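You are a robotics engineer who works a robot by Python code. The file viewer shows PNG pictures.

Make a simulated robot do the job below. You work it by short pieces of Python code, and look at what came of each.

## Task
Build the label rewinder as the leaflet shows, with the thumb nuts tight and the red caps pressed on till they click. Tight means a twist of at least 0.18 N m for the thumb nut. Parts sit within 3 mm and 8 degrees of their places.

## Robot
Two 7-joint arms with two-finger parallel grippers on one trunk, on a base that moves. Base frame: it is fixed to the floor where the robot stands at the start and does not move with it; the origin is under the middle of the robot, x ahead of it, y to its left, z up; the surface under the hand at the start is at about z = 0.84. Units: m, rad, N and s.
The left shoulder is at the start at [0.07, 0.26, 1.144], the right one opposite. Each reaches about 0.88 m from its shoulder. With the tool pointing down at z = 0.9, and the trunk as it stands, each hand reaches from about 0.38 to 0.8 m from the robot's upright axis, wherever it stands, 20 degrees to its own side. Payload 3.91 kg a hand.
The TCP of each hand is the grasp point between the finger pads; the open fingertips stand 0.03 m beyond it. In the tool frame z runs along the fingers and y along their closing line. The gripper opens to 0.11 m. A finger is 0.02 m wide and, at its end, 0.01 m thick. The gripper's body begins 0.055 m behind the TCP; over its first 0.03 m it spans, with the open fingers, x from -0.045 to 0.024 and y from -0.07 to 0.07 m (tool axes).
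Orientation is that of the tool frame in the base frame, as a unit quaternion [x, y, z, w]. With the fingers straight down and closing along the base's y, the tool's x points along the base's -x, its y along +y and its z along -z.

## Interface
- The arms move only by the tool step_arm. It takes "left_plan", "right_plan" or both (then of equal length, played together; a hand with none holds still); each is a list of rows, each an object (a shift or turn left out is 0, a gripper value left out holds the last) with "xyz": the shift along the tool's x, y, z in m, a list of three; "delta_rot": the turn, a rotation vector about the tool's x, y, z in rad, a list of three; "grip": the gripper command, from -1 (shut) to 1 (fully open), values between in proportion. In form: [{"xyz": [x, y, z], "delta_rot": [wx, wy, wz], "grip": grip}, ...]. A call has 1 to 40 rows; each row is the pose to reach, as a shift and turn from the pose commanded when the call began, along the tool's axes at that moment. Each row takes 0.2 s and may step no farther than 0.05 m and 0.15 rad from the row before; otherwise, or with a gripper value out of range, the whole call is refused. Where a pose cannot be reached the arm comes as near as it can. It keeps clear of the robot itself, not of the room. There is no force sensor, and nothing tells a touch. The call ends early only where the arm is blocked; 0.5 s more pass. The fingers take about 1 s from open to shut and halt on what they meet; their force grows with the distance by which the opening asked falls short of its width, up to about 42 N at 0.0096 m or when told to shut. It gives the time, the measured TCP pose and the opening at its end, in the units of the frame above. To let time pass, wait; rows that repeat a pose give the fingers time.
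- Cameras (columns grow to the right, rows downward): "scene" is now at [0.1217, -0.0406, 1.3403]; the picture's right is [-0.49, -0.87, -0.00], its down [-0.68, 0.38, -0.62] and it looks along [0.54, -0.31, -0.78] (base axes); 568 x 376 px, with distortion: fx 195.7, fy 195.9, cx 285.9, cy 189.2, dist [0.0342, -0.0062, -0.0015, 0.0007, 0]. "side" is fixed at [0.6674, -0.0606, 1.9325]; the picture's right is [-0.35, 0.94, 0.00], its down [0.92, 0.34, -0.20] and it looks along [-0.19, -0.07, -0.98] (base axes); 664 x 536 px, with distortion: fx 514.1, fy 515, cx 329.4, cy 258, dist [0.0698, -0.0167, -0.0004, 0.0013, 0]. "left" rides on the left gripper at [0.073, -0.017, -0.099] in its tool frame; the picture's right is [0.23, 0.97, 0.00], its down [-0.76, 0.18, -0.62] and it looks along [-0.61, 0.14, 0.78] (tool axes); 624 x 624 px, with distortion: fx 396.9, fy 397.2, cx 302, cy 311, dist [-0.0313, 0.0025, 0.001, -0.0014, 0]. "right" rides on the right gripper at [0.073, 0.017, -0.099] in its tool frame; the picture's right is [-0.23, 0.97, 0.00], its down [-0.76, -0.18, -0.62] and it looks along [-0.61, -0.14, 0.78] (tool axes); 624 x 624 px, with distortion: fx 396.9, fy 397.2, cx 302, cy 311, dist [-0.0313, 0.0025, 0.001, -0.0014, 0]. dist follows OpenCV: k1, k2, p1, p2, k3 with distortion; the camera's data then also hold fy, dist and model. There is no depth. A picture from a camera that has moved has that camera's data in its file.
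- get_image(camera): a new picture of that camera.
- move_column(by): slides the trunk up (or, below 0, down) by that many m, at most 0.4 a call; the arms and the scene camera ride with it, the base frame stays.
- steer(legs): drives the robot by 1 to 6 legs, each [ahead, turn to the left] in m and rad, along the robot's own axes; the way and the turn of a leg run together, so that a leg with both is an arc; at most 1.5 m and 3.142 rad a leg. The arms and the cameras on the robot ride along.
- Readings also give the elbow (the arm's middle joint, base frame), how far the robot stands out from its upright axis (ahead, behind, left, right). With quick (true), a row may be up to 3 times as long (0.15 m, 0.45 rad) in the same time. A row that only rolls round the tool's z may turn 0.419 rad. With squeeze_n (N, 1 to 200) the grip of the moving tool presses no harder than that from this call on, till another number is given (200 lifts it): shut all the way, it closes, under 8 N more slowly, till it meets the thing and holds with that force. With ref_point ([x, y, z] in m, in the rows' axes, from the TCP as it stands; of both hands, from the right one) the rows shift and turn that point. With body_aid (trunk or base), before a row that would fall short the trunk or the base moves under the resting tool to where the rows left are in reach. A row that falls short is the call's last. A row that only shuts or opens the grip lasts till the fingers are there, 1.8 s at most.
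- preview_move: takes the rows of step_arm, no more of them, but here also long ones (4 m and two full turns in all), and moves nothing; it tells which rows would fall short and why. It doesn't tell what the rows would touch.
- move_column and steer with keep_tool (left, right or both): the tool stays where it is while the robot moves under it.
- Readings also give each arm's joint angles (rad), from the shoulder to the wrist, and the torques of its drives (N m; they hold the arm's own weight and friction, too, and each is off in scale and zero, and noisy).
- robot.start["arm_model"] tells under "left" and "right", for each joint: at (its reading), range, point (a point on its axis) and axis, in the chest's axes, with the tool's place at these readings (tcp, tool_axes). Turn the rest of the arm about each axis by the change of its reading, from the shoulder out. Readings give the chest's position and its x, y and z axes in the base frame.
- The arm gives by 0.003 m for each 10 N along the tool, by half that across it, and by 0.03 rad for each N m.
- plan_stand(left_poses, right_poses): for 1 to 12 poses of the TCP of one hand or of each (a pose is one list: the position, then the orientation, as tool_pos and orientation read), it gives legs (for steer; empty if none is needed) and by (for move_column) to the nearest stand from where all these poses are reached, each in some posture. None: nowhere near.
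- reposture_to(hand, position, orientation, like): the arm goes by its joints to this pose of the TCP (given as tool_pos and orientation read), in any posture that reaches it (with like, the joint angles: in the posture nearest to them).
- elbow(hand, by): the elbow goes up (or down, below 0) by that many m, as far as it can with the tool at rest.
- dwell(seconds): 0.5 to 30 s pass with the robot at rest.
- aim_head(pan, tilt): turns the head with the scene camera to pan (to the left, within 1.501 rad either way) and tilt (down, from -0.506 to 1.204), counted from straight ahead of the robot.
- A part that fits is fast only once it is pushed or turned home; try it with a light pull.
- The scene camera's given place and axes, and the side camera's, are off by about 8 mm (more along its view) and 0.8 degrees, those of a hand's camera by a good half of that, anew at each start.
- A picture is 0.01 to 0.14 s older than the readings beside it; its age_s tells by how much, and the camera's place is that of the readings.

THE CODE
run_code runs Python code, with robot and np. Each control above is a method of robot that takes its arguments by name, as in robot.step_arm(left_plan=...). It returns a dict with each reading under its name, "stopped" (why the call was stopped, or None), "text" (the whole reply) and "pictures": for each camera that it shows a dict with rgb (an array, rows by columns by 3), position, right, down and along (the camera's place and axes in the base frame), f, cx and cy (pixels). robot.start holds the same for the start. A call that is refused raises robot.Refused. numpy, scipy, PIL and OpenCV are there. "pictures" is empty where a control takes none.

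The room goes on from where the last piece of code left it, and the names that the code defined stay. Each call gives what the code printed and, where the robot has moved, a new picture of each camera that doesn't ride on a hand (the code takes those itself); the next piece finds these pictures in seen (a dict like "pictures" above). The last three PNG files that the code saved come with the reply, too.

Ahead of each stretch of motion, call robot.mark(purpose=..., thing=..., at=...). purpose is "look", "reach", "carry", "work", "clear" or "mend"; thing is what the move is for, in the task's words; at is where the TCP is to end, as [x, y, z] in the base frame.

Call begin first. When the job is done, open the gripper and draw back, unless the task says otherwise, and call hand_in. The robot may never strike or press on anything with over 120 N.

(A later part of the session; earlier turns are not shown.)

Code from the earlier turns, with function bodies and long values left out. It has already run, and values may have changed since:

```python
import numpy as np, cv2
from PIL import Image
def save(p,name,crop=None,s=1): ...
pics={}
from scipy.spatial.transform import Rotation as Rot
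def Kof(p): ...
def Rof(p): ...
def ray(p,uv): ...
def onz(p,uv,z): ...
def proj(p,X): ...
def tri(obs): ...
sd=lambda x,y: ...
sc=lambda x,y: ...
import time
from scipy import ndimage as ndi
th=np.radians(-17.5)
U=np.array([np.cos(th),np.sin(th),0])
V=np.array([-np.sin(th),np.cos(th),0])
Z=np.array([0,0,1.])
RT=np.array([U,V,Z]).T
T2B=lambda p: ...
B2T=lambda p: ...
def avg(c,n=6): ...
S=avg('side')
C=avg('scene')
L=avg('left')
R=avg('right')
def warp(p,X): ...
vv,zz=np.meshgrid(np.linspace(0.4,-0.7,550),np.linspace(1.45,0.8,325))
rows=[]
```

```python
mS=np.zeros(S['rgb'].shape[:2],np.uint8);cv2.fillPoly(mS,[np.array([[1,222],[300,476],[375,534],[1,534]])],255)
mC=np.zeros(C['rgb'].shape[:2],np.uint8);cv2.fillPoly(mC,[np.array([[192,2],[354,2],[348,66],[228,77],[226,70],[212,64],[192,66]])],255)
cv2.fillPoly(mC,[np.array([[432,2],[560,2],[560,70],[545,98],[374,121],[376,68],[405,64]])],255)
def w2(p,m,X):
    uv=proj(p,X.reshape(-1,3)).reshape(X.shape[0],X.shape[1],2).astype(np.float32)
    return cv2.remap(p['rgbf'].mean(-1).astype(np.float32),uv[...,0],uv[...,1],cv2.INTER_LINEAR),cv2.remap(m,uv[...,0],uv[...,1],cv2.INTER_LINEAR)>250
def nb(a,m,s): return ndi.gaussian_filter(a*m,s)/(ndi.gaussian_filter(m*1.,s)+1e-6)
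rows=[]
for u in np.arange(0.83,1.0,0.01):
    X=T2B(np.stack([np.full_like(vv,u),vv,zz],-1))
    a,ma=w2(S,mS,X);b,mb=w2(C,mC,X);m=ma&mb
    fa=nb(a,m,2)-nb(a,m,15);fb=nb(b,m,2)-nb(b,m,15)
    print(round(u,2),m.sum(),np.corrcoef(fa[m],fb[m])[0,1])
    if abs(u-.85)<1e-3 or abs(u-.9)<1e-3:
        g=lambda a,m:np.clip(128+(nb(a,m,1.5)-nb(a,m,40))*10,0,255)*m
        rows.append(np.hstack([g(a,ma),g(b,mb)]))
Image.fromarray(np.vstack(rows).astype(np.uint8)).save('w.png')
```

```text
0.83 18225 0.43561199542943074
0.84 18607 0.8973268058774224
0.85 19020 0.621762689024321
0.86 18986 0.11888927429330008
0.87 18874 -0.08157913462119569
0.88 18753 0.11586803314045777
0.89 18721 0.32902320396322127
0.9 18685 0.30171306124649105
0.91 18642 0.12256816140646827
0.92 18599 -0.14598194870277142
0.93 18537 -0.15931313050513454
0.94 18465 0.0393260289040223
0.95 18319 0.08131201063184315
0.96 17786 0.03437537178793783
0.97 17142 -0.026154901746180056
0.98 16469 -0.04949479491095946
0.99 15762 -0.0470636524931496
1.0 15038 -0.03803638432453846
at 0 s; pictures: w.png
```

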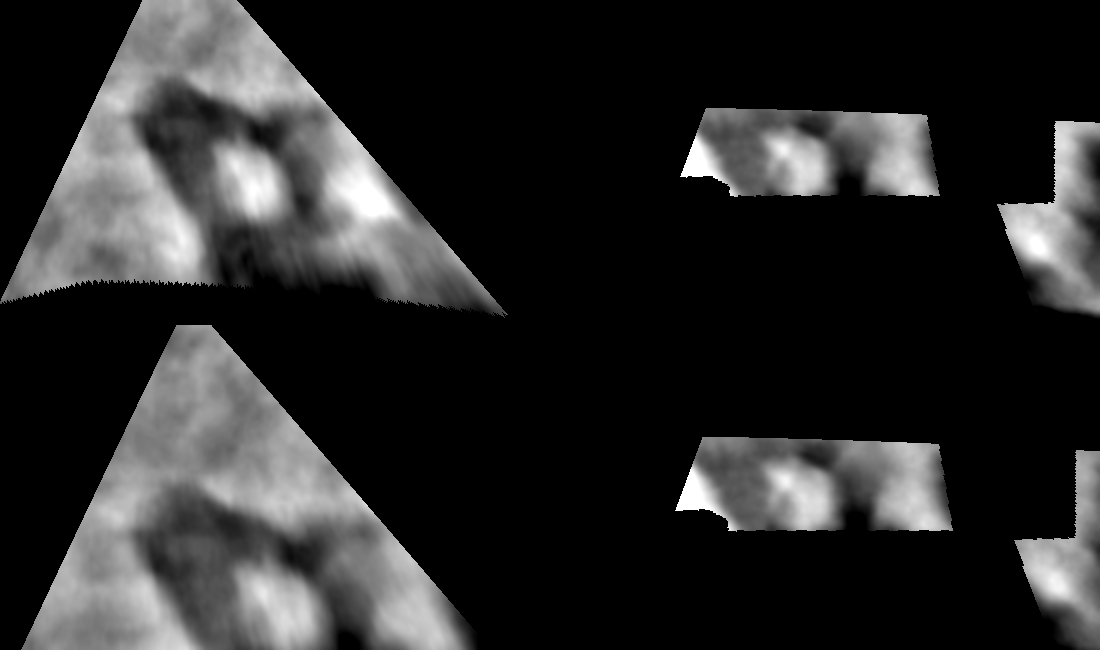

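```python
AM=robot.start['arm_model']
def rotm(ax,a):
    x,y,z=ax;c,s=np.cos(a),np.sin(a);k=1-c
    return np.array([[c+x*x*k,x*y*k-z*s,x*z*k+y*s],[y*x*k+z*s,c+y*y*k,y*z*k-x*s],[z*x*k-y*s,z*y*k+x*s,c+z*z*k]])
def orth(M):
    u,s,vt=np.linalg.svd(M);return u@vt
ARM={}
for h in AM:
    m=AM[h];ax=np.array(m['axis']);ax/=np.linalg.norm(ax,axis=1)[:,None]
    ARM[h]=dict(at=np.array(m['at']),rng=np.array(m['range']),pt=np.array(m['point']),ax=ax,tcp=np.array(m['tcp']),R=orth(np.array(m['tool_axes']).T))
def chest(r): return orth(np.array(r['chest axes']).T),np.array(r['chest position'])
def fk(h,q,ch):
    A=ARM[h];Rm,t=ch;P=[];X=[];Ts=[]
    for i in range(7):
        P.append(Rm@A['pt'][i]+t);X.append(Rm@A['ax'][i])
        Ri=rotm(A['ax'][i],q[i]-A['at'][i]);t=t+Rm@(A['pt'][i]-Ri@A['pt'][i]);Rm=Rm@Ri;Ts.append((Rm,t))
    return Rm@A['tcp']+t,Rm@A['R'],np.array(P),np.array(X),Ts
st=robot.start
for h in ARM:
    p,Rm,P,X,_=fk(h,st[h+'_joint angles'],chest(st));print(p,st[h+'_tool_pos'])
    p,Rm,P,X,_=fk(h,np.zeros(7),(np.eye(3),np.zeros(3)));print(p,Rm,P,X,sep='\n')
def cyl(c,a,r,l0,l1,n=20):
    a=a/np.linalg.norm(a);e=np.cross(a,[0.3,0.5,0.81]);e/=np.linalg.norm(e);f=np.cross(a,e);t=np.linspace(0,2*np.pi,n+1)[:,None]
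    return [c+a*l+r*(np.cos(t)*e+np.sin(t)*f) for l in (l0,l1)]
def box(c,Rm,lo,hi):
    o=[]
    for z in (lo[2],hi[2]): o.append(c+np.array([[lo[0],lo[1],z],[hi[0],lo[1],z],[hi[0],hi[1],z],[lo[0],hi[1],z],[lo[0],lo[1],z]])@Rm.T)
    return o+[np.array([o[0][i],o[1][i]]) for i in range(4)]
def camR(h):
    s=1 if h=='left' else -1
    return np.array([[.23*s,.97,0],[-.76,.18*s,-.62],[-.61,.14*s,.78]]).T,np.array([.073,-.017*s,-.099])
def wire(h,r):
    p,Rm,P,X,_=fk(h,r[h+'_joint angles'],chest(r));W=[]
    W+=box(p,Rm,[-.045,-.07,-.085],[.024,.07,-.055])
    W+=box(p,Rm,[-.03,-.06,-.115],[.03,.06,-.075])
    for s in (1,-1): W+=box(p,Rm,[-.01,s*.055,-.055],[.01,s*.065,.03])
    Rc,tc=camR(h);W+=box(p+Rm@tc,Rm@Rc,[-.015,-.015,-.025],[.015,.015,0])
    W+=cyl(p,Rm[:,2],.04,-.155,-.135)
    W+=cyl(P[5],X[5],.038,-.04,.04)+cyl(P[4],X[4],.038,-.045,.045)+cyl(P[3],X[3],.05,-.055,.055)
    W+=cyl(P[4],P[3]-P[4],.042,.05,.18)
    return W
def overlay(p,W,name,crop,s):
    im=cv2.resize(p['rgb'][crop[1]:crop[3],crop[0]:crop[2]],None,fx=s,fy=s,interpolation=cv2.INTER_CUBIC)
    im=(255*(im/255.)**0.7).astype(np.uint8)
    for w in W:
        if ((w-p['position'])@p['along']).min()<0.03: continue
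        uv=((proj(p,w)-crop[:2]+.5)*s-.5)
        if np.abs(uv).max()>1e4: continue
        cv2.polylines(im,[uv.round().astype(np.int32)],False,(255,40,40),1,cv2.LINE_AA)
    Image.fromarray(im).save(name)
W=wire('left',st)+wire('right',st)
overlay(S,W,'a.png',(30,0,230,180),5);overlay(S,W,'b.png',(380,0,664,200),5);overlay(C,W,'c.png',(0,0,280,230),4.5)
```

```text
[ 0.3154 -0.0219  1.1649] [0.3156, -0.0229, 1.1644]
[ 0.0701  0.2601 -0.8781]
[[-1.      0.0001  0.0003]
 [ 0.0001  1.     -0.0001]
 [-0.0003 -0.0001 -1.    ]]
[[ 0.0698  0.188   0.    ]
 [ 0.0698  0.2604 -0.    ]
 [ 0.0698  0.2603 -0.1137]
 [ 0.1009  0.2602 -0.3785]
 [ 0.07    0.2602 -0.6105]
 [ 0.07    0.2602 -0.6881]
 [ 0.07    0.2602 -0.7431]]
[[ 0.     -1.      0.0002]
 [ 1.     -0.      0.0002]
 [-0.0002  0.0003  1.    ]
 [-0.0001 -1.      0.0003]
 [ 1.     -0.0001  0.0002]
 [-0.0001 -1.      0.0002]
 [-0.0003  0.0001  1.    ]]
[ 0.4474 -0.4468  1.2061] [0.4478, -0.4481, 1.2035]
[ 0.0701 -0.2599 -0.8779]
[[-1.      0.0001  0.0002]
 [ 0.0001  1.      0.    ]
 [-0.0002  0.     -1.    ]]
[[ 0.0698 -0.1876  0.0001]
 [ 0.0698 -0.2599  0.0001]
 [ 0.0699 -0.2599 -0.1135]
 [ 0.1009 -0.2599 -0.3783]
 [ 0.0699 -0.2599 -0.6104]
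 [ 0.07   -0.2599 -0.6879]
 [ 0.07   -0.2599 -0.7429]]
[[ 0.     -1.      0.0002]
 [-1.      0.     -0.0002]
 [ 0.0003 -0.0001 -1.    ]
 [-0.     -1.      0.0001]
 [-1.      0.     -0.0002]
 [-0.     -1.      0.0001]
 [ 0.0002  0.     -1.    ]]
at 0 s; pictures: a.png, b.png, c.png
```

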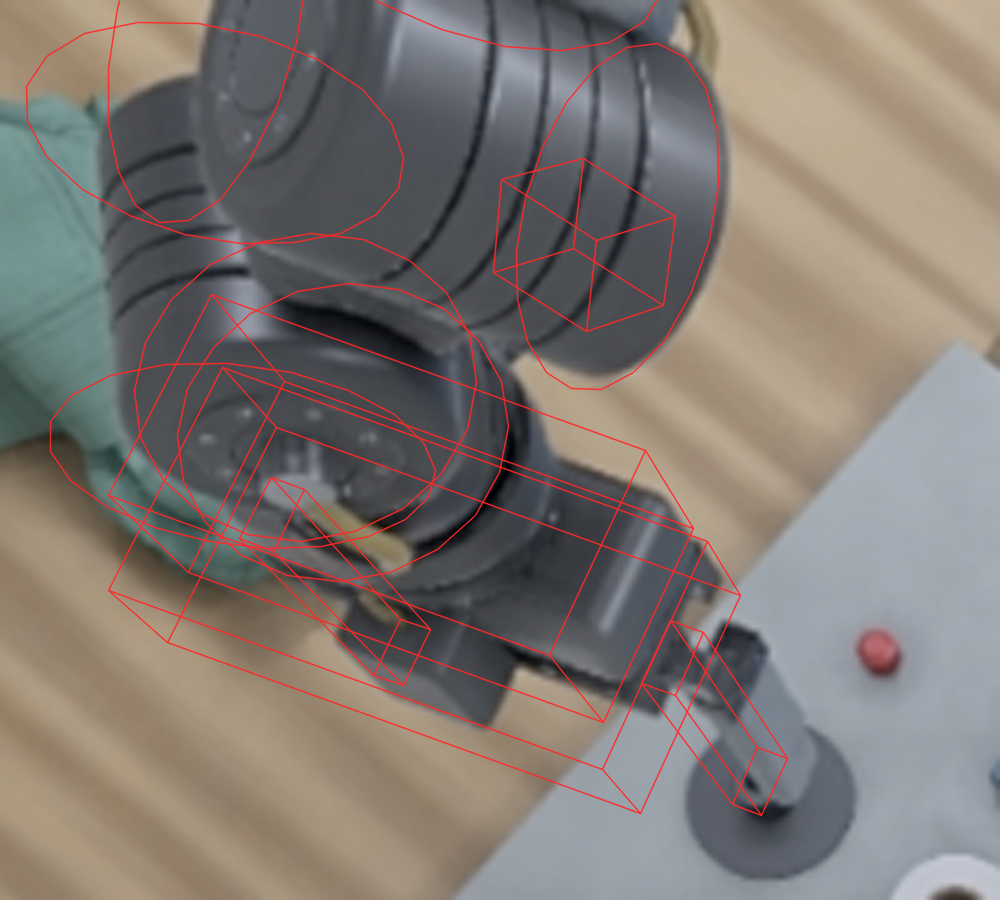

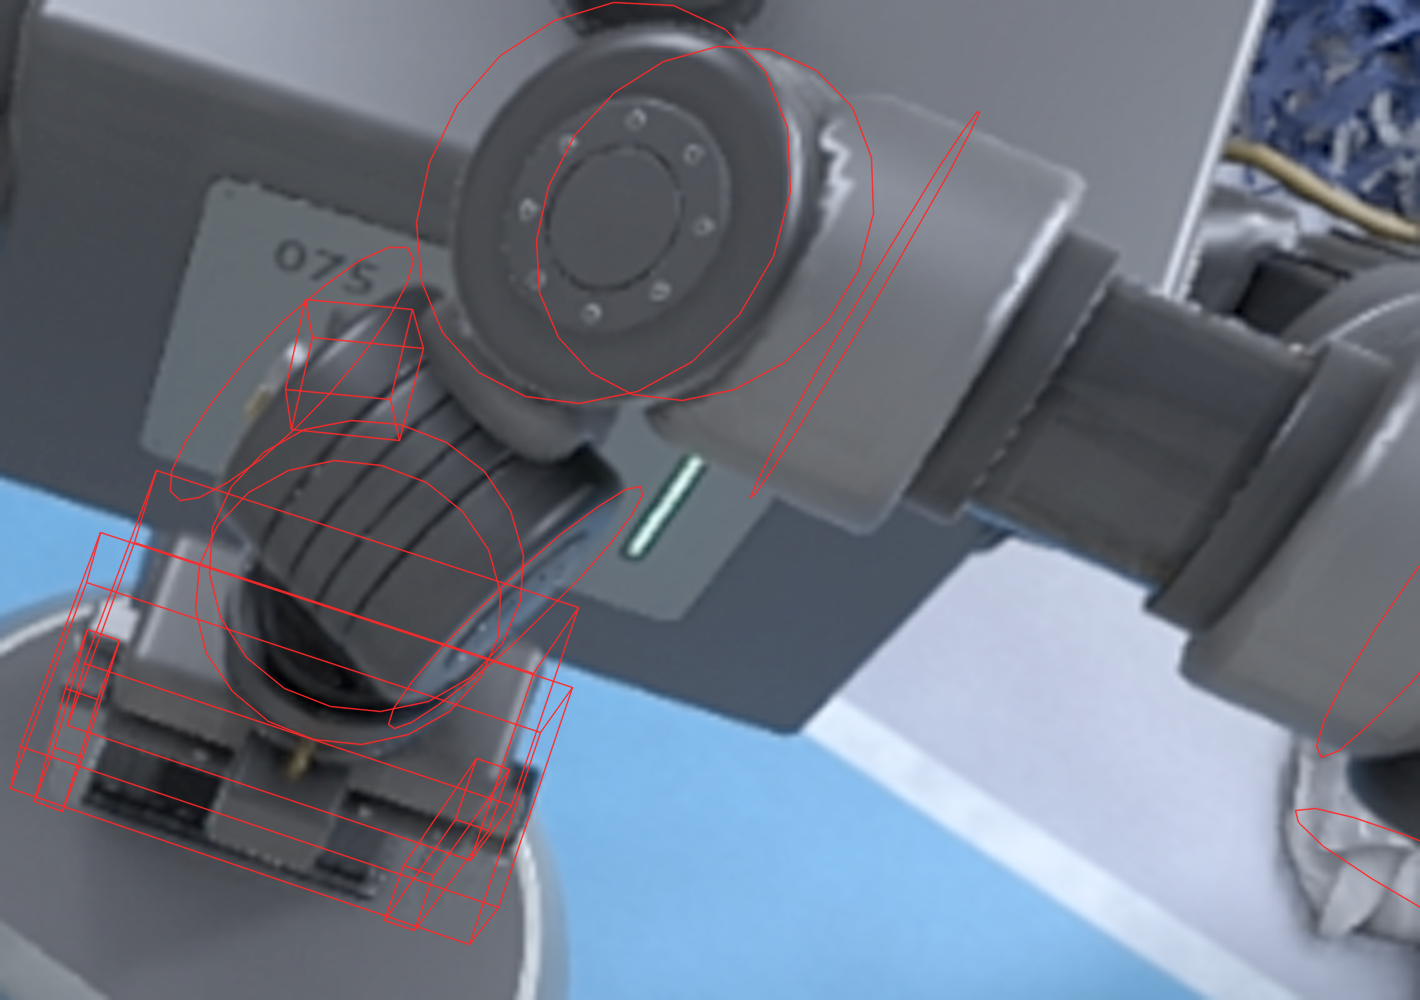

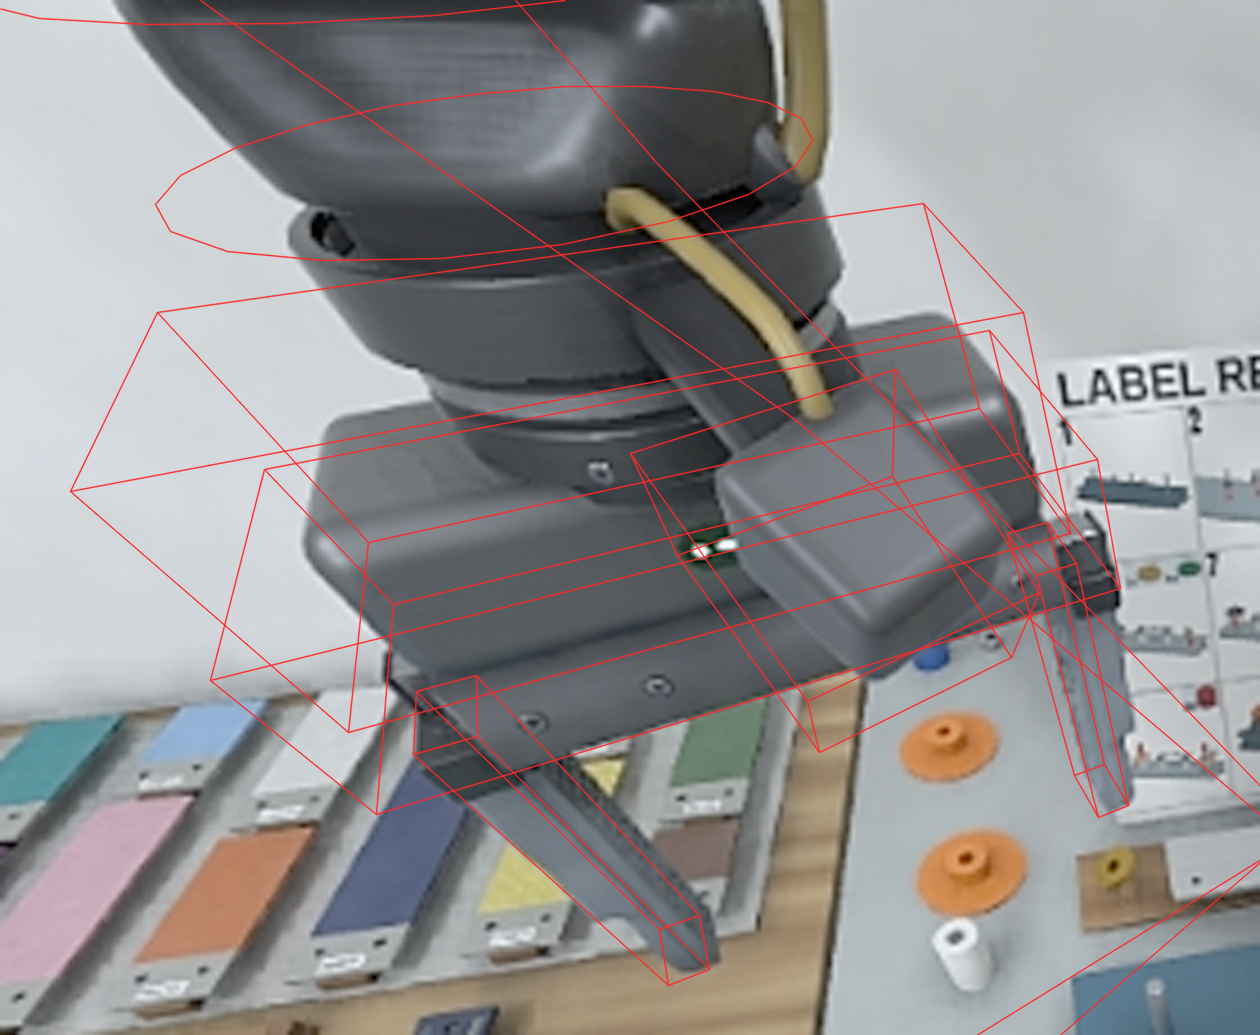

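```python
import importlib,os
for m in ['numba','torch','jax','matplotlib','skimage']:
    print(m,importlib.util.find_spec(m) is not None)
print(os.cpu_count())
for n,uv in dict(s1=(310,622),s2=(580,840),lb1=(216,570),lb2=(667,929)).items(): print(n,B2T(onz(S,sd(*uv),0.85)))
for p in ([0.6859,-0.1812,1.1056],[0.5639,-0.5749,1.1056],[0.4251,-0.5327,0.8479],[0.5455,-0.1337,0.8558]): print(B2T(p))
save(S,'s.png',(70,215,330,450),5)
```

```text
numba False
torch False
jax False
matplotlib False
skimage False
2
s1 [ 0.735  -0.2963  0.85  ]
s2 [ 0.7361 -0.0472  0.85  ]
lb1 [ 0.7472 -0.3735  0.85  ]
lb2 [0.7457 0.0384 0.85  ]
[0.7086 0.0334 1.1056]
[ 0.7107 -0.3787  1.1056]
[ 0.5656 -0.3802  0.8479]
[0.5605 0.0365 0.8558]
at 0 s; pictures: s.png
```

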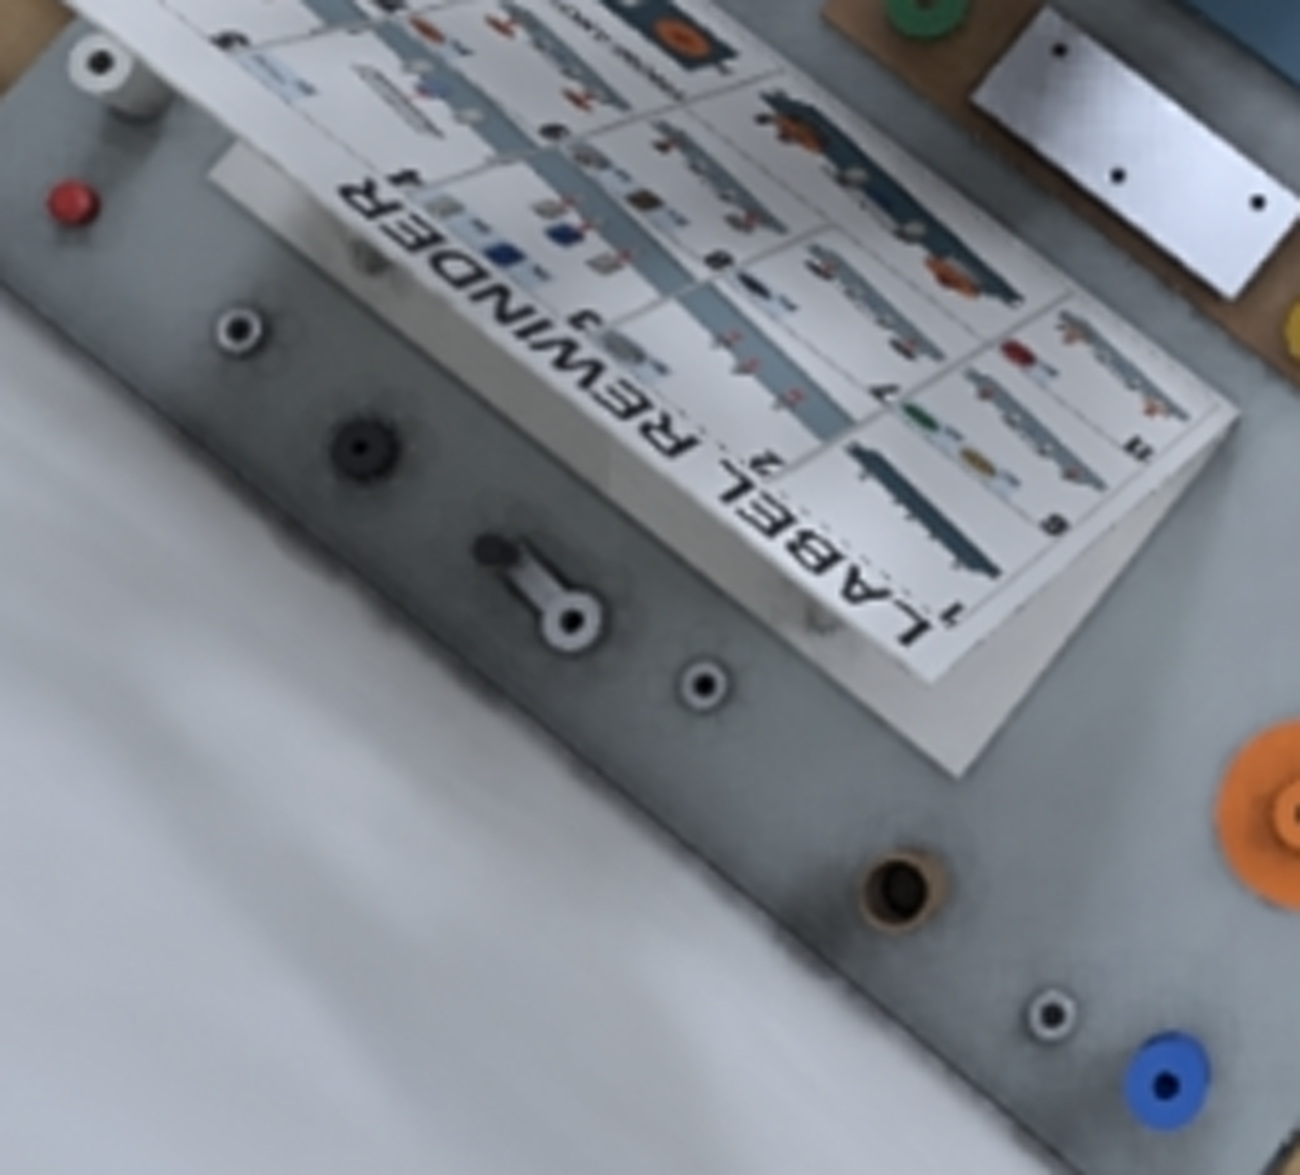

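```python
LIB=r'''
RNG=ARM['left']['rng']
def Rx(a):
    a=np.asarray(a,float);M=np.zeros(a.shape+(3,3));c,s=np.cos(a),np.sin(a);M[...,0,0]=1;M[...,1,1]=c;M[...,2,2]=c;M[...,1,2]=-s;M[...,2,1]=s;return M
def Ry(a):
    a=np.asarray(a,float);M=np.zeros(a.shape+(3,3));c,s=np.cos(a),np.sin(a);M[...,1,1]=1;M[...,0,0]=c;M[...,2,2]=c;M[...,0,2]=s;M[...,2,0]=-s;return M
def Rz(a):
    a=np.asarray(a,float);M=np.zeros(a.shape+(3,3));c,s=np.cos(a),np.sin(a);M[...,2,2]=1;M[...,0,0]=c;M[...,1,1]=c;M[...,0,1]=-s;M[...,1,0]=s;return M
R0=np.diag([-1.,1,-1]);SG={'left':1,'right':-1}
Tr=lambda M:np.swapaxes(M,-1,-2)
def fkb(h,q,ch):
    # batch FK: frames
    q=np.atleast_2d(q);s=SG[h];Rc,tc=ch
    Sh=tc+Rc@np.array([.0698,.2602*s,0])
    R3=Rc@Ry(-q[:,0])@Rx(s*q[:,1])@Rz(s*q[:,2]);E=Sh+R3@np.array([.031,0,-.3785])
    R4=R3@Ry(-q[:,3]);W5=E+R4@np.array([-.031,0,-.232])
    R5=R4@Rx(s*q[:,4]);W6=W5+R5@np.array([0,0,-.0776])
    R6=R5@Ry(-q[:,5]);Rt=R6@Rz(s*q[:,6])@R0;P=W6+Rt[:,:,2]*.19
    return dict(S=Sh,R3=R3,E=E,R4=R4,W5=W5,R5=R5,W6=W6,R6=R6,Rt=Rt,P=P)
_q6=np.linspace(-2.0,2.0,81)
def ikall(h,p,Rt,ch,n7=90,q7=None):
    s=SG[h];Rc,tc=ch;p=Rc.T@(p-tc)-np.array([.0698,.2602*s,0]);Rt=Rc.T@Rt
    W6=p-Rt[:,2]*.19
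    if q7 is None:q7=np.linspace(-3.0,3.0,n7)
    R6=Rt@R0@Rz(-s*q7);w=-np.einsum('nji,j->ni',R6,W6)  # shoulder from W6 in frame 6
    a=np.hypot(.031,.3785);b=np.hypot(.031,.232);off=np.arctan(.031/.3785)+np.arctan(.031/.232)
    def f(w,q6):
        c,sn=np.cos(q6),np.sin(q6)
        x=c*w[...,0]-sn*w[...,2];z=sn*w[...,0]+c*w[...,2]-.0776;y=w[...,1]+0*x
        d2=x*x+y*y+z*z;cc=(d2-a*a-b*b)/(2*a*b);q4=np.arccos(np.clip(cc,-1,1))+off
        xs=.031+(-.031*np.cos(q4)+.3785*np.sin(q4))
        return x-xs,q4,y,z,cc
    F,q4,y,z,cc=f(w[:,None,:],_q6[None,:])
    i,j=np.nonzero(F[:,:-1]*F[:,1:]<0)
    if len(i)==0:return np.zeros((0,7))
    lo=_q6[j];hi=_q6[j+1];flo=F[i,j];wi=w[i]
    for k in range(14):
        m=(lo+hi)/2;fm=f(wi,m)[0];g=fm*flo>0;lo=np.where(g,m,lo);flo=np.where(g,fm,flo);hi=np.where(g,hi,m)
    q6=(lo+hi)/2;F,q4,y,z,cc=f(wi,q6)
    q5=s*np.arctan2(y,z)
    R3=R6[i]@Ry(q6)@Rx(-s*q5)@Ry(q4)
    bb=np.arcsin(np.clip(-R3[:,1,2],-1,1));aa=np.arctan2(R3[:,0,2],R3[:,2,2]);gg=np.arctan2(R3[:,1,0],R3[:,1,1])
    wr=lambda x:(x+np.pi)%(2*np.pi)-np.pi
    Q=np.vstack([np.stack([-aa,s*bb,s*gg,q4,q5,q6,q7[i]],1),np.stack([wr(-aa+np.pi),wr(s*(np.pi-bb)),wr(s*gg+np.pi),q4,q5,q6,q7[i]],1)])
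    ok=np.tile(np.abs(cc)<1,2)&(Q>=RNG[:,0]).all(1)&(Q<=RNG[:,1]).all(1)
    return Q[ok]
def jmargin(Q): return np.minimum(Q-RNG[:,0],RNG[:,1]-Q).min(-1)
def boxpts(lo,hi,d=0.015):
    g=[np.linspace(l,u,max(2,int(np.ceil((u-l)/d))+1)) for l,u in zip(lo,hi)]
    G=np.stack(np.meshgrid(*g,indexing='ij'),-1).reshape(-1,3)
    e=(np.isclose(G,lo)|np.isclose(G,hi)).sum(1);return G[e>=2]
def cylpts(ax,r,ls,n=14):
    t=np.linspace(0,2*np.pi,n,endpoint=False);o=[]
    for l in ls:
        P=np.zeros((n,3));P[:,ax]=l;P[:,(ax+1)%3]=r*np.cos(t);P[:,(ax+2)%3]=r*np.sin(t);o.append(P)
    return np.vstack(o)
def handpts(h,w=0.05):
    Rc,tc=camR(h);Rc=orth(Rc)
    o=[boxpts([-.024,-.053,-.105],[.024,.053,-.055],.02),boxpts([-.045,-.02,-.105],[-.02,.02,-.055],.025),cylpts(2,.038,[-.12,-.14,-.16]),
       tc+boxpts([-.015,-.015,-.028],[.015,.015,.002],.03)@Rc.T,np.array([[.05,tc[1]*.6,-.14],[.068,tc[1]*.8,-.135]])]
    f=boxpts([-.01,w/2,-.055],[.01,w/2+.015,.0],.03);f=np.vstack([f,boxpts([-.01,w/2,.015],[.01,w/2+.01,.03],.03)])
    return np.vstack(o),np.vstack([f,f*[1,-1,1]])
HP={}
P6=np.vstack([cylpts(1,.038,[-.04,0,.04]),[[0,.05,0],[0,-.05,0]]]);P5=cylpts(0,.039,[-.048,0,.048])
P4=boxpts([-.076,-.043,-.20],[.022,.043,-.02],.025)
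def seg(P,a,b):
    a=np.array(a);b=np.array(b);t=np.clip((P-a)@(b-a)/((b-a)@(b-a)),0,1);return np.linalg.norm(P-a-t[...,None]*(b-a),axis=-1)
def sbox(P,lo,hi):
    d=np.maximum(np.array(lo)-P,P-np.array(hi));return np.linalg.norm(np.maximum(d,0),axis=-1)+np.minimum(d.max(-1),0)
ENV=dict(wall=0.840,top=(0.710,1.106),bot=(0.562,0.847),v=(-0.380,0.036),zt=0.842)
def envd(Pb):
    P=Pb@RT;t=np.array(ENV['top']);b=np.array(ENV['bot']);Ln=np.linalg.norm(t-b);e=(t-b)/Ln
    du=P[...,0]-b[0];dz=P[...,2]-b[1]
    Q=np.stack([du*e[0]+dz*e[1],P[...,1],du*e[1]-dz*e[0]],-1)
    dl=sbox(Q,[0,ENV['v'][0],0],[Ln,ENV['v'][1],.004])
    ds=np.minimum(seg(P,[.735,-.296,.845],[.675,-.296,1.04]),seg(P,[.735,-.047,.845],[.675,-.047,1.04]))-.006
    return np.stack([ENV['wall']-P[...,0],dl,ds],-1)
def handclear(h,p,Rt,w=0.05):
    if (h,w) not in HP:HP[h,w]=np.vstack(handpts(h,w))
    return envd(p+HP[h,w]@Rt.T).min(0)
def armclear(h,Q,ch,detail=False):
    F=fkb(h,Q,ch)
    P=np.concatenate([F['W6'][:,None]+P6@Tr(F['R6']),F['W5'][:,None]+P5@Tr(F['R5']),F['E'][:,None]+P4@Tr(F['R4'])],1)
    d=envd(P).min(1);dz=(P[...,2]-0.97).min(1)
    t=np.linspace(0,1,6)[None,:,None];Pu=F['S']+(F['E'][:,None]-F['S'])*t
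    du=envd(Pu).min((1,2))-.07
    # self: chest+head
    Rc,tc=ch;Pc=(P-tc)@Rc
    dc=np.minimum(sbox(Pc,[-.12,-.19,-.22],[.115,.19,.07]),sbox(Pc,[-.08,-.1,0],[.16,.1,.28])).min(1)
    Puc=(Pu[:,3:]-tc)@Rc;dc=np.minimum(dc,sbox(Puc,[-.12,-.19,-.22],[.115,.19,.07]).min(1)-.055)
    if detail:return np.column_stack([d,du,dz,dc])
    return np.minimum(np.minimum(d.min(1),du),np.minimum(dz,dc))
def stand(u,v,psi,z): # psi: heading relative to table normal, deg
    return Rz(th+np.radians(psi)),T2B([u,v,z])
def toolR(yaw,tilt=0):
    # yaw 0: camera (tool +x) toward -u ; tilt>0: wrist leans to the camera side
    return Rz(th+np.radians(yaw))@R0@Ry(-np.radians(tilt))
'''
exec(LIB)
ch=chest(st)
for h in ARM:
    F=fkb(h,st[h+'_joint angles'],ch);print(F['P'],F['E'])
    Q=ikall(h,F['P'][0],F['Rt'][0],ch);print(len(Q),np.abs(fkb(h,Q,ch)['P']-F['P']).max(),np.abs(fkb(h,Q,ch)['Rt']-F['Rt']).max())
print(B2T(toolR(0,10)[:,2]),B2T(toolR(0,10)[:,0]))
for h in ARM:
  for yaw in [-90,-60,-45,-30,-15,0,15,30,45,60,90]:
    print(h,yaw,[np.round(handclear(h,T2B([.797,-.17,.872]),toolR(yaw,t))*1000).astype(int).tolist() for t in (0,8,16)],
      'pass',[round(1000*max(min(handclear(h,T2B([u,-.17,z]),toolR(yaw,t)).min() for z in np.arange(.95,1.08,.01)) for u in np.arange(.76,.83,.004))) for t in (0,8,16)])
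```

```text
[[ 0.3154 -0.0221  1.1648]] [[0.316  0.2333 1.4325]]
5 4.7666664393375413e-07 3.37403716077489e-16
[[ 0.4473 -0.4472  1.2059]] [[ 0.1919 -0.4581  1.4447]]
6 5.975482977316204e-07 8.732164297198253e-16
[ 0.1736 -0.     -0.9848] [-0.9848  0.     -0.1736]
left -90 [[-10, 76, 62], [-10, 76, 54], [-10, 78, 48]] pass [10, 10, 10]
left -60 [[-15, 61, 50], [-11, 62, 33], [-7, 62, 18]] pass [-1, -1, -1]
left -45 [[-11, 49, 54], [-6, 47, 40], [0, 48, 31]] pass [-1, -1, -2]
left -30 [[-6, 42, 73], [1, 38, 66], [9, 37, 63]] pass [-1, -1, -2]
left -15 [[-6, 42, 88], [2, 37, 86], [11, 34, 78]] pass [-1, -1, -1]
left 0 [[-2, 41, 82], [6, 36, 81], [15, 35, 77]] pass [-2, -1, -1]
left 15 [[-6, 46, 60], [2, 42, 54], [11, 41, 53]] pass [-1, -1, -2]
left 30 [[-6, 57, 52], [1, 54, 36], [9, 51, 25]] pass [0, 0, 0]
left 45 [[-11, 74, 52], [-6, 64, 35], [0, 55, 22]] pass [2, 0, 0]
left 60 [[-15, 76, 59], [-11, 68, 43], [-7, 62, 30]] pass [5, 3, 2]
left 90 [[-10, 76, 95], [-10, 76, 92], [-10, 78, 80]] pass [10, 10, 10]
right -90 [[-10, 76, 97], [-10, 76, 90], [-10, 78, 78]] pass [10, 10, 10]
right -60 [[-15, 76, 58], [-11, 68, 42], [-7, 62, 29]] pass [5, 3, 2]
right -45 [[-11, 74, 49], [-6, 64, 32], [0, 55, 19]] pass [2, 0, 0]
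right -30 [[-6, 57, 49], [1, 54, 34], [9, 51, 22]] pass [0, 0, 0]
right -15 [[-6, 46, 58], [2, 42, 51], [11, 41, 50]] pass [-1, -1, -2]
right 0 [[-2, 41, 79], [6, 36, 80], [15, 35, 77]] pass [-2, -1, -1]
right 15 [[-6, 42, 86], [2, 37, 83], [11, 34, 80]] pass [-1, -1, -1]
right 30 [[-6, 42, 76], [1, 38, 69], [9, 37, 66]] pass [-1, -1, -2]
right 45 [[-11, 49, 57], [-6, 47, 43], [0, 48, 34]] pass [-1, -1, -2]
right 60 [[-15, 61, 52], [-11, 62, 35], [-7, 62, 20]] pass [-1, -1, -1]
right 90 [[-10, 76, 63], [-10, 76, 55], [-10, 78, 48]] pass [10, 10, 10]
at 0 s; pictures: none, as the robot has not moved
```

```python
def best(h,pT,Rt,ch,n7=120,jm=0.1,ret=False):
    Q=ikall(h,T2B(pT),Rt,ch,n7)
    if len(Q):Q=Q[jmargin(Q)>jm]
    if not len(Q):return (-0.099,0) if not ret else (Q,np.zeros(0))
    c=armclear(h,Q,ch)
    if ret:return Q,c
    return c.max(),int((c>0.008).sum())
t0=time.time()
for ur in (0.10,0.15):
 for psi in (0,-20,-40,-60,-80):
  for z in (1.33,1.43):
    ch=stand(ur,-0.118,psi,z);h='left'
    a=[best(h,[.793,v,.872],toolR(0,8),ch) for v in (-.07,-.15,-.247,-.323)]
    b=[best(h,[.775,v,1.1],toolR(90,0),ch) for v in (-.07,-.247)]
    c=[max(best(h,[.37,v,zz],toolR(y,0),ch) for y in (0,180)) for v in (.022,-.125,-.263) for zz in (.885,1.0)]
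    f=lambda a:' '.join('%d/%d'%(x*1000,n) for x,n in a)
    print(ur,psi,z,'|',f(a),'|',f(b),'|',f(c))
print(time.time()-t0)
```

```text
0.1 0 1.33 | 1/0 -99/0 -99/0 -99/0 | -99/0 -99/0 | -99/0 -99/0 66/2 73/1 -99/0 -99/0
0.1 0 1.43 | -99/0 -99/0 -99/0 -99/0 | 27/27 -99/0 | 67/15 -99/0 67/6 102/2 -57/0 -99/0
0.1 -20 1.33 | 7/0 6/0 0/0 -99/0 | 21/6 21/8 | -99/0 -99/0 67/1 -99/0 67/2 99/1
0.1 -20 1.43 | 11/6 0/0 -99/0 -99/0 | 21/8 27/46 | 67/13 -99/0 67/21 -99/0 67/5 110/2
0.1 -40 1.33 | 8/2 7/0 8/1 6/0 | 27/10 27/7 | -99/0 -99/0 -99/0 -99/0 67/2 103/1
0.1 -40 1.43 | 12/6 12/3 12/5 0/0 | 26/7 27/12 | 67/7 -99/0 67/16 -99/0 67/12 128/2
0.1 -60 1.33 | 6/0 7/0 10/1 9/2 | 27/11 24/11 | -99/0 -99/0 -99/0 -99/0 -99/0 -99/0
0.1 -60 1.43 | 7/0 12/7 12/4 13/4 | 22/12 22/11 | 67/11 -99/0 59/14 -99/0 67/18 -99/0
0.1 -80 1.33 | 7/0 8/1 7/0 11/2 | 27/13 26/12 | -99/0 -99/0 -99/0 -99/0 -99/0 -99/0
0.1 -80 1.43 | 8/1 7/0 12/4 12/6 | 20/14 20/18 | 67/9 -99/0 67/29 -99/0 67/12 -99/0
0.15 0 1.33 | 3/0 -99/0 -99/0 -99/0 | 21/8 -99/0 | -99/0 -99/0 -99/0 -99/0 -99/0 -99/0
0.15 0 1.43 | -99/0 -99/0 -99/0 -99/0 | 20/10 -99/0 | 67/18 -99/0 67/10 51/1 -52/0 -99/0
0.15 -20 1.33 | 6/0 6/0 5/0 0/0 | 27/4 27/8 | -99/0 -99/0 -99/0 -99/0 -99/0 -99/0
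0.15 -20 1.43 | 9/2 7/0 0/0 -99/0 | 25/5 27/9 | 67/14 -99/0 67/22 -99/0 67/3 -99/0
0.15 -40 1.33 | 7/0 8/1 -5/0 7/0 | 26/5 22/4 | -99/0 -99/0 -99/0 -99/0 67/2 73/1
0.15 -40 1.43 | 12/7 12/5 11/2 12/8 | 20/5 21/5 | 67/94 -99/0 67/16 -99/0 67/13 93/2
0.15 -60 1.33 | -2/0 2/0 12/3 11/2 | 24/4 15/6 | -99/0 -99/0 -99/0 -99/0 -99/0 -99/0
0.15 -60 1.43 | 4/0 7/0 12/5 13/5 | 12/6 8/1 | 67/7 -99/0 59/16 -99/0 67/19 -99/0
0.15 -80 1.33 | 0/0 -3/0 1/0 10/5 | 21/6 19/4 | -99/0 -99/0 -99/0 -99/0 -99/0 -99/0
0.15 -80 1.43 | 9/1 0/0 7/0 12/5 | 7/0 8/2 | 58/6 -99/0 38/2 -99/0 67/14 -99/0
1.7868151664733887
at 0 s; pictures: none, as the robot has not moved
```

```python
ch0=(np.eye(3),np.array([0,0,1.43]))
for z in (0.9,1.0,1.15):
    print('z',z,' cols: dy from +0.4 to -0.7; rows dx; value = best joint margin (0.1 rad)')
    for dx in np.arange(0.6,-0.05,-0.05):
        row=''
        for dy in np.arange(0.4,-0.71,-0.05):
            Q=ikall('left',np.array([.07+dx,.26+dy,z]),R0,ch0,120)
            if len(Q):
                m=np.minimum(Q-RNG[:,0],RNG[:,1]-Q)[:,:6].min(1)
                F=fkb('left',Q,ch0);Pc=np.concatenate([F['W6'][:,None]+P6@Tr(F['R6']),F['E'][:,None]+P4@Tr(F['R4'])],1)-ch0[1]
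                m=m[sbox(Pc,[-.12,-.19,-.22],[.115,.19,.07]).min(1)>0.02]
            row+=' %d'%min(9,int(m.max()*10)) if len(Q) and len(m) else ' .'
        print('%.2f'%dx,row)
```

```text
z 0.9  cols: dy from +0.4 to -0.7; rows dx; value = best joint margin (0.1 rad)
0.60  . . . . . . . . 2 . . . . . . . . . . . . . .
0.55  . . . . 5 6 6 5 5 4 4 3 2 . . . . . . . . . .
0.50  . . 5 6 5 5 5 5 5 4 4 4 3 2 0 . . . . . . . .
0.45  . 6 5 5 5 5 5 5 5 5 4 4 4 2 1 0 . . . . . . .
0.40  6 6 6 5 5 5 5 5 5 5 5 4 4 3 2 0 . . . . . . .
0.35  6 6 6 6 6 5 5 5 4 4 4 4 4 3 2 1 0 . . . . . .
0.30  7 6 6 6 6 6 5 5 4 4 4 2 2 2 2 1 0 . . . . . .
0.25  7 7 6 7 6 6 5 5 4 4 2 2 3 3 2 2 1 . . . . . .
0.20  8 8 8 6 5 5 4 4 4 2 2 3 3 2 2 2 1 0 . . . . .
0.15  8 8 7 6 5 4 3 3 3 3 2 2 2 2 2 2 1 0 . . . . .
0.10  8 7 6 5 4 3 3 2 2 2 3 2 2 2 2 2 2 0 . . . . .
0.05  2 2 6 5 4 3 2 2 2 2 2 3 2 2 2 2 2 1 . . . . .
-0.00  2 2 2 4 3 3 2 2 . 2 2 3 2 2 2 2 2 1 . . . . .
z 1.0  cols: dy from +0.4 to -0.7; rows dx; value = best joint margin (0.1 rad)
0.60  . . . . 5 5 5 4 4 4 3 2 1 . . . . . . . . . .
0.55  . . 5 5 4 4 4 4 4 4 4 4 2 1 0 . . . . . . . .
0.50  4 5 4 4 4 4 4 4 4 4 4 4 3 2 1 0 . . . . . . .
0.45  4 4 4 4 4 4 4 4 4 4 4 4 4 3 2 0 . . . . . . .
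0.40  4 4 4 4 4 4 4 3 4 3 3 3 2 1 1 1 . . . . . . .
0.35  4 4 4 4 4 4 4 3 3 4 . 1 3 3 2 0 0 . . . . . .
0.30  4 4 4 4 3 4 2 3 2 . 2 3 3 3 2 1 0 . . . . . .
0.25  4 4 4 4 3 2 1 1 . . 2 3 2 2 1 0 0 . . . . . .
0.20  6 5 3 4 3 . 1 0 0 0 1 . 1 1 0 0 . 0 . . . . .
0.15  7 6 4 2 2 0 . . . . . 0 1 . 0 . . 0 . . . . .
0.10  7 5 4 2 1 . . . . . . 0 . . . . . . . . . . .
0.05  6 5 3 1 0 . . . . . . . . . . . . . . . . . .
-0.00  6 5 3 1 0 . . . . . . . . . . . . . . . . . .
z 1.15  cols: dy from +0.4 to -0.7; rows dx; value = best joint margin (0.1 rad)
0.60  . . 3 3 2 2 3 2 3 3 3 2 1 1 0 . . . . . . . .
0.55  3 3 2 3 3 3 3 3 3 3 3 3 3 2 0 . . . . . . . .
0.50  2 3 3 3 3 3 3 3 3 3 3 3 3 3 1 . . . . . . . .
0.45  2 2 2 2 2 3 3 3 3 3 3 1 1 2 1 1 . . . . . . .
0.40  4 4 4 4 3 2 3 3 3 . . 2 4 3 2 1 . . . . . . .
0.35  4 4 4 4 3 2 2 . . . 2 2 3 3 2 1 0 . . . . . .
0.30  5 5 5 4 3 2 . 0 . . . 2 3 2 2 1 0 . . . . . .
0.25  5 5 4 2 1 0 . . . . . 0 . 0 1 0 . . . . . . .
0.20  6 4 3 1 . . . . . . . . . . 0 0 . . . . . . .
0.15  5 3 2 . . . . . . . . . . 0 . . . . . . . . .
0.10  5 3 1 . . . . . . . . . . . . . . . . . . . .
0.05  4 2 0 . . . . . . . . . . . . . . . . . . . .
-0.00  4 2 0 . . . . . . . . . . . . . . . . . . . .
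at 0 s; pictures: none, as the robot has not moved
```

```python
PART=dict(sp1=(.7905,-.3235),sp2=(.785,-.070),sp3=(.798,.127),nut1=(.796,-.247),crank=(.7985,-.131),core=(.795,.0475),blue=(.79,.18),w2=(.735,-.44),red2=(.792,-.416))
def gpose(uv,zc,yaw,tilt,off=0.0):
    Rt=toolR(yaw,tilt);t=np.radians(abs(tilt))
    # lowest finger corner zc above the table; part axis crosses the pad 6 mm above that
    g=np.array([-off+0.008*np.sin(np.radians(tilt)),0,0.024])
    low=(Rt@np.array([[.01,0,.03],[-.01,0,.03]]).T)[2].min()
    p=T2B([uv[0],uv[1],0])-Rt@g;p[2]=ENV['zt']+zc-low
    return p,Rt
def search(h,name,ur,vr,psi,zs=(1.25,1.34,1.43),zc=.002,yaws=range(-90,91,15),tilts=(0,8,16,25,35,45,55)):
    out=[]
    for yaw in yaws:
        for t in tilts:
          for fl in (0,1):
            p,Rt=gpose(PART[name],zc,yaw+180*fl,-t if fl else t)
            hc=handclear(h,p,Rt,0.04).min()
            if hc<0.004:continue
            for z in zs:
                ch=stand(ur,vr,psi,z);Q,c=best(h,B2T(p),Rt,ch,n7=120,ret=True)
                if len(Q): out.append((min(hc,c.max()),hc,c.max(),yaw+180*fl,-t if fl else t,z,int((c>.01).sum())))
    out.sort(reverse=True);return out
t0=time.time()
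for name,h,stands in [('sp2','left',[(.15,0),(.15,-30),(.1,-30)]),('crank','left',[(.15,0),(.15,-30),(.1,-45)]),('sp1','right',[(.15,0),(.15,30),(.1,30)]),('nut1','right',[(.15,0),(.15,30),(.1,45)])]:
    for ur,psi in stands:
        o=search(h,name,ur,-.118,psi)
        print(name,h,ur,psi,[(round(a*1000),round(b*1000),round(c*1000),y,t,z,n) for a,b,c,y,t,z,n in o[:4]])
        o=[x for x in o if abs(x[4])<=16]
        print('    low tilt',[(round(a*1000),round(b*1000),round(c*1000),y,t,z,n) for a,b,c,y,t,z,n in o[:3]])
print(time.time()-t0)
```

```text
sp2 left 0.15 0 [(8, 8, 10, -45, 8, 1.34, 0), (7, 8, 7, 45, 8, 1.25, 0), (6, 6, 19, -75, 35, 1.34, 14), (6, 6, 17, 105, -35, 1.34, 7)]
    low tilt [(8, 8, 10, -45, 8, 1.34, 0), (7, 8, 7, 45, 8, 1.25, 0), (6, 13, 6, 30, 8, 1.25, 0)]
sp2 left 0.15 -30 [(8, 8, 10, 45, 8, 1.43, 0), (8, 8, 10, -45, 8, 1.43, 0), (8, 8, 9, -45, 8, 1.34, 0), (8, 8, 8, 45, 8, 1.25, 0)]
    low tilt [(8, 8, 10, 45, 8, 1.43, 0), (8, 8, 10, -45, 8, 1.43, 0), (8, 8, 9, -45, 8, 1.34, 0)]
sp2 left 0.1 -30 [(9, 10, 9, 0, 0, 1.34, 0), (9, 10, 9, 0, 0, 1.25, 0), (8, 8, 10, -45, 8, 1.43, 2), (8, 8, 10, -45, 8, 1.34, 0)]
    low tilt [(9, 10, 9, 0, 0, 1.34, 0), (9, 10, 9, 0, 0, 1.25, 0), (8, 8, 10, -45, 8, 1.43, 2)]
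crank left 0.15 0 [(5, 14, 5, -15, 16, 1.25, 0), (3, 18, 3, 0, 16, 1.25, 0), (3, 14, 3, -15, 16, 1.34, 0), (2, 11, 2, -30, 16, 1.25, 0)]
    low tilt [(5, 14, 5, -15, 16, 1.25, 0), (3, 18, 3, 0, 16, 1.25, 0), (3, 14, 3, -15, 16, 1.34, 0)]
crank left 0.15 -30 [(9, 14, 9, 15, 16, 1.34, 0), (9, 14, 9, 15, 16, 1.25, 0), (8, 14, 8, -15, 16, 1.43, 0), (8, 14, 8, 15, 16, 1.43, 0)]
    low tilt [(9, 14, 9, 15, 16, 1.34, 0), (9, 14, 9, 15, 16, 1.25, 0), (8, 14, 8, -15, 16, 1.43, 0)]
crank left 0.1 -45 [(8, 14, 8, 15, 16, 1.25, 0), (8, 14, 8, -15, 16, 1.25, 0), (8, 14, 8, -15, 16, 1.43, 0), (8, 14, 8, 15, 16, 1.34, 0)]
    low tilt [(8, 14, 8, 15, 16, 1.25, 0), (8, 14, 8, -15, 16, 1.25, 0), (8, 14, 8, -15, 16, 1.43, 0)]
sp1 right 0.15 0 [(15, 15, 20, 60, 35, 1.43, 28), (15, 15, 16, 60, 35, 1.34, 19), (13, 13, 17, 240, -35, 1.43, 19), (13, 13, 15, 240, -35, 1.34, 14)]
    low tilt [(9, 9, 11, 30, 8, 1.43, 4), (9, 9, 11, -30, 8, 1.43, 4), (9, 9, 11, -30, 8, 1.34, 6)]
sp1 right 0.15 30 [(15, 15, 19, 60, 35, 1.43, 17), (13, 13, 15, 240, -35, 1.43, 11), (11, 15, 11, 60, 35, 1.34, 2), (11, 13, 11, 240, -35, 1.34, 1)]
    low tilt [(10, 11, 10, 15, 8, 1.43, 1), (9, 9, 11, -30, 8, 1.43, 3), (9, 9, 11, 30, 8, 1.43, 4)]
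sp1 right 0.1 30 [(15, 15, 20, 60, 35, 1.43, 24), (13, 13, 16, 240, -35, 1.43, 16), (13, 15, 13, 60, 35, 1.34, 5), (13, 13, 13, 240, -35, 1.34, 4)]
    low tilt [(10, 11, 10, 15, 8, 1.34, 0), (9, 9, 11, -30, 8, 1.43, 10), (9, 9, 11, 30, 8, 1.43, 4)]
nut1 right 0.15 0 [(8, 9, 8, 0, 8, 1.34, 0), (5, 5, 8, 15, 8, 1.34, 0), (5, 5, 6, 15, 8, 1.43, 0), (5, 5, 6, 15, 8, 1.25, 0)]
    low tilt [(8, 9, 8, 0, 8, 1.34, 0), (5, 5, 8, 15, 8, 1.34, 0), (5, 5, 6, 15, 8, 1.43, 0)]
nut1 right 0.15 30 [(9, 9, 10, 0, 8, 1.43, 0), (9, 9, 9, 0, 8, 1.25, 0), (8, 9, 8, 0, 8, 1.34, 0), (5, 5, 9, 15, 8, 1.34, 0)]
    low tilt [(9, 9, 10, 0, 8, 1.43, 0), (9, 9, 9, 0, 8, 1.25, 0), (8, 9, 8, 0, 8, 1.34, 0)]
nut1 right 0.1 45 [(8, 16, 8, 15, 16, 1.25, 0), (8, 9, 8, 0, 8, 1.43, 0), (8, 9, 8, 0, 8, 1.34, 0), (8, 9, 8, 0, 8, 1.25, 0)]
    low tilt [(8, 16, 8, 15, 16, 1.25, 0), (8, 9, 8, 0, 8, 1.43, 0), (8, 9, 8, 0, 8, 1.34, 0)]
16.96118140220642
at 0 s; pictures: none, as the robot has not moved
```

```python
VIEWS=[]
def snap(c,r=None,n=6,tag=''):
    ps=[robot.get_image(camera=c)['pictures'][c] for i in range(n)]
    p=dict(ps[-1]);p['rgbf']=np.mean([q['rgb'].astype(np.float32) for q in ps],0);p['rgb']=p['rgbf'].round().astype(np.uint8)
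    p['cam']=c;p['r']=LAST[0];p['tag']=tag;p['id']=len(VIEWS);VIEWS.append(p);return p
LAST=[st];LOG=[]
for c,p in (('side',S),('scene',C),('left',L),('right',R)):
    p.update(cam=c,r=st,tag='start',id=len(VIEWS));VIEWS.append(p)
def rec(r,what=None):
    LAST[0]={k:v for k,v in r.items() if k!='pictures'};LOG.append((what,LAST[0]));return r
robot.mark(purpose='reach',thing='spacers behind the leaflet',at=[0.3156,-0.0229,1.44])
r=rec(robot.move_column(by=0.27),'column')
print(r['text'])
S1=snap('side');C1=snap('scene');L1=snap('left');R1=snap('right')
for h,p in (('left',L1),('right',R1)):
    Rt=Rot.from_quat(r[h+'_orientation']).as_matrix();print(Rt.T@(p['position']-r[h+'_tool_pos']),(Rt.T@Rof(p))[:,2],fkb(h,r[h+'_joint angles'],chest(r))['P'])
Image.fromarray(np.hstack([L1['rgb'],R1['rgb']])).save('a.png')
```

```text
clock: 3.9
left_tool_pos: [0.3168, -0.0236, 1.4326]
left_orientation: [-0.001, 1.0, 0.0, 0.0]
left_width: 0.1102
left_joint angles: [2.429, 0.012, -1.478, 1.93, -1.271, 0.822, -2.62]
left_joint torques: [13.66, 7.11, 5.34, -3.53, 0.05, 0.0, 0.09]
left_elbow: [0.3137, 0.2333, 1.7019]
right_tool_pos: [0.4475, -0.4475, 1.4732]
right_orientation: [0.0, 1.0, 0.001, -0.001]
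right_width: 0.1098
right_joint angles: [-0.298, 2.562, 0.391, 1.621, -1.384, 0.92, 2.077]
right_joint torques: [15.67, 9.9, 5.29, -3.66, 0.19, -0.02, -0.1]
right_elbow: [0.1941, -0.4565, 1.7122]
trunk travel left (down, up): [-0.924, 0.016]
robot x, y, heading: [-0.0013, -0.001, 0.002]
stands out: [0.5, 0.284, 0.323, 0.537]
chest position: [0.0001, -0.0001, 1.4125]
chest axes: [[1.0, 0.0, -0.0003], [0.0, 1.0, 0.0002], [0.0003, -0.0002, 1.0]]
head pan, tilt: [-0.513, 0.899]
[ 0.0739 -0.0164 -0.1005] [-0.6062  0.1401  0.7829] [[ 0.3162 -0.0223  1.4343]]
[ 0.0714  0.0182 -0.0989] [-0.6084 -0.1435  0.7806] [[ 0.4473 -0.4477  1.4744]]
at 4 s; pictures: scene, side, a.png
```

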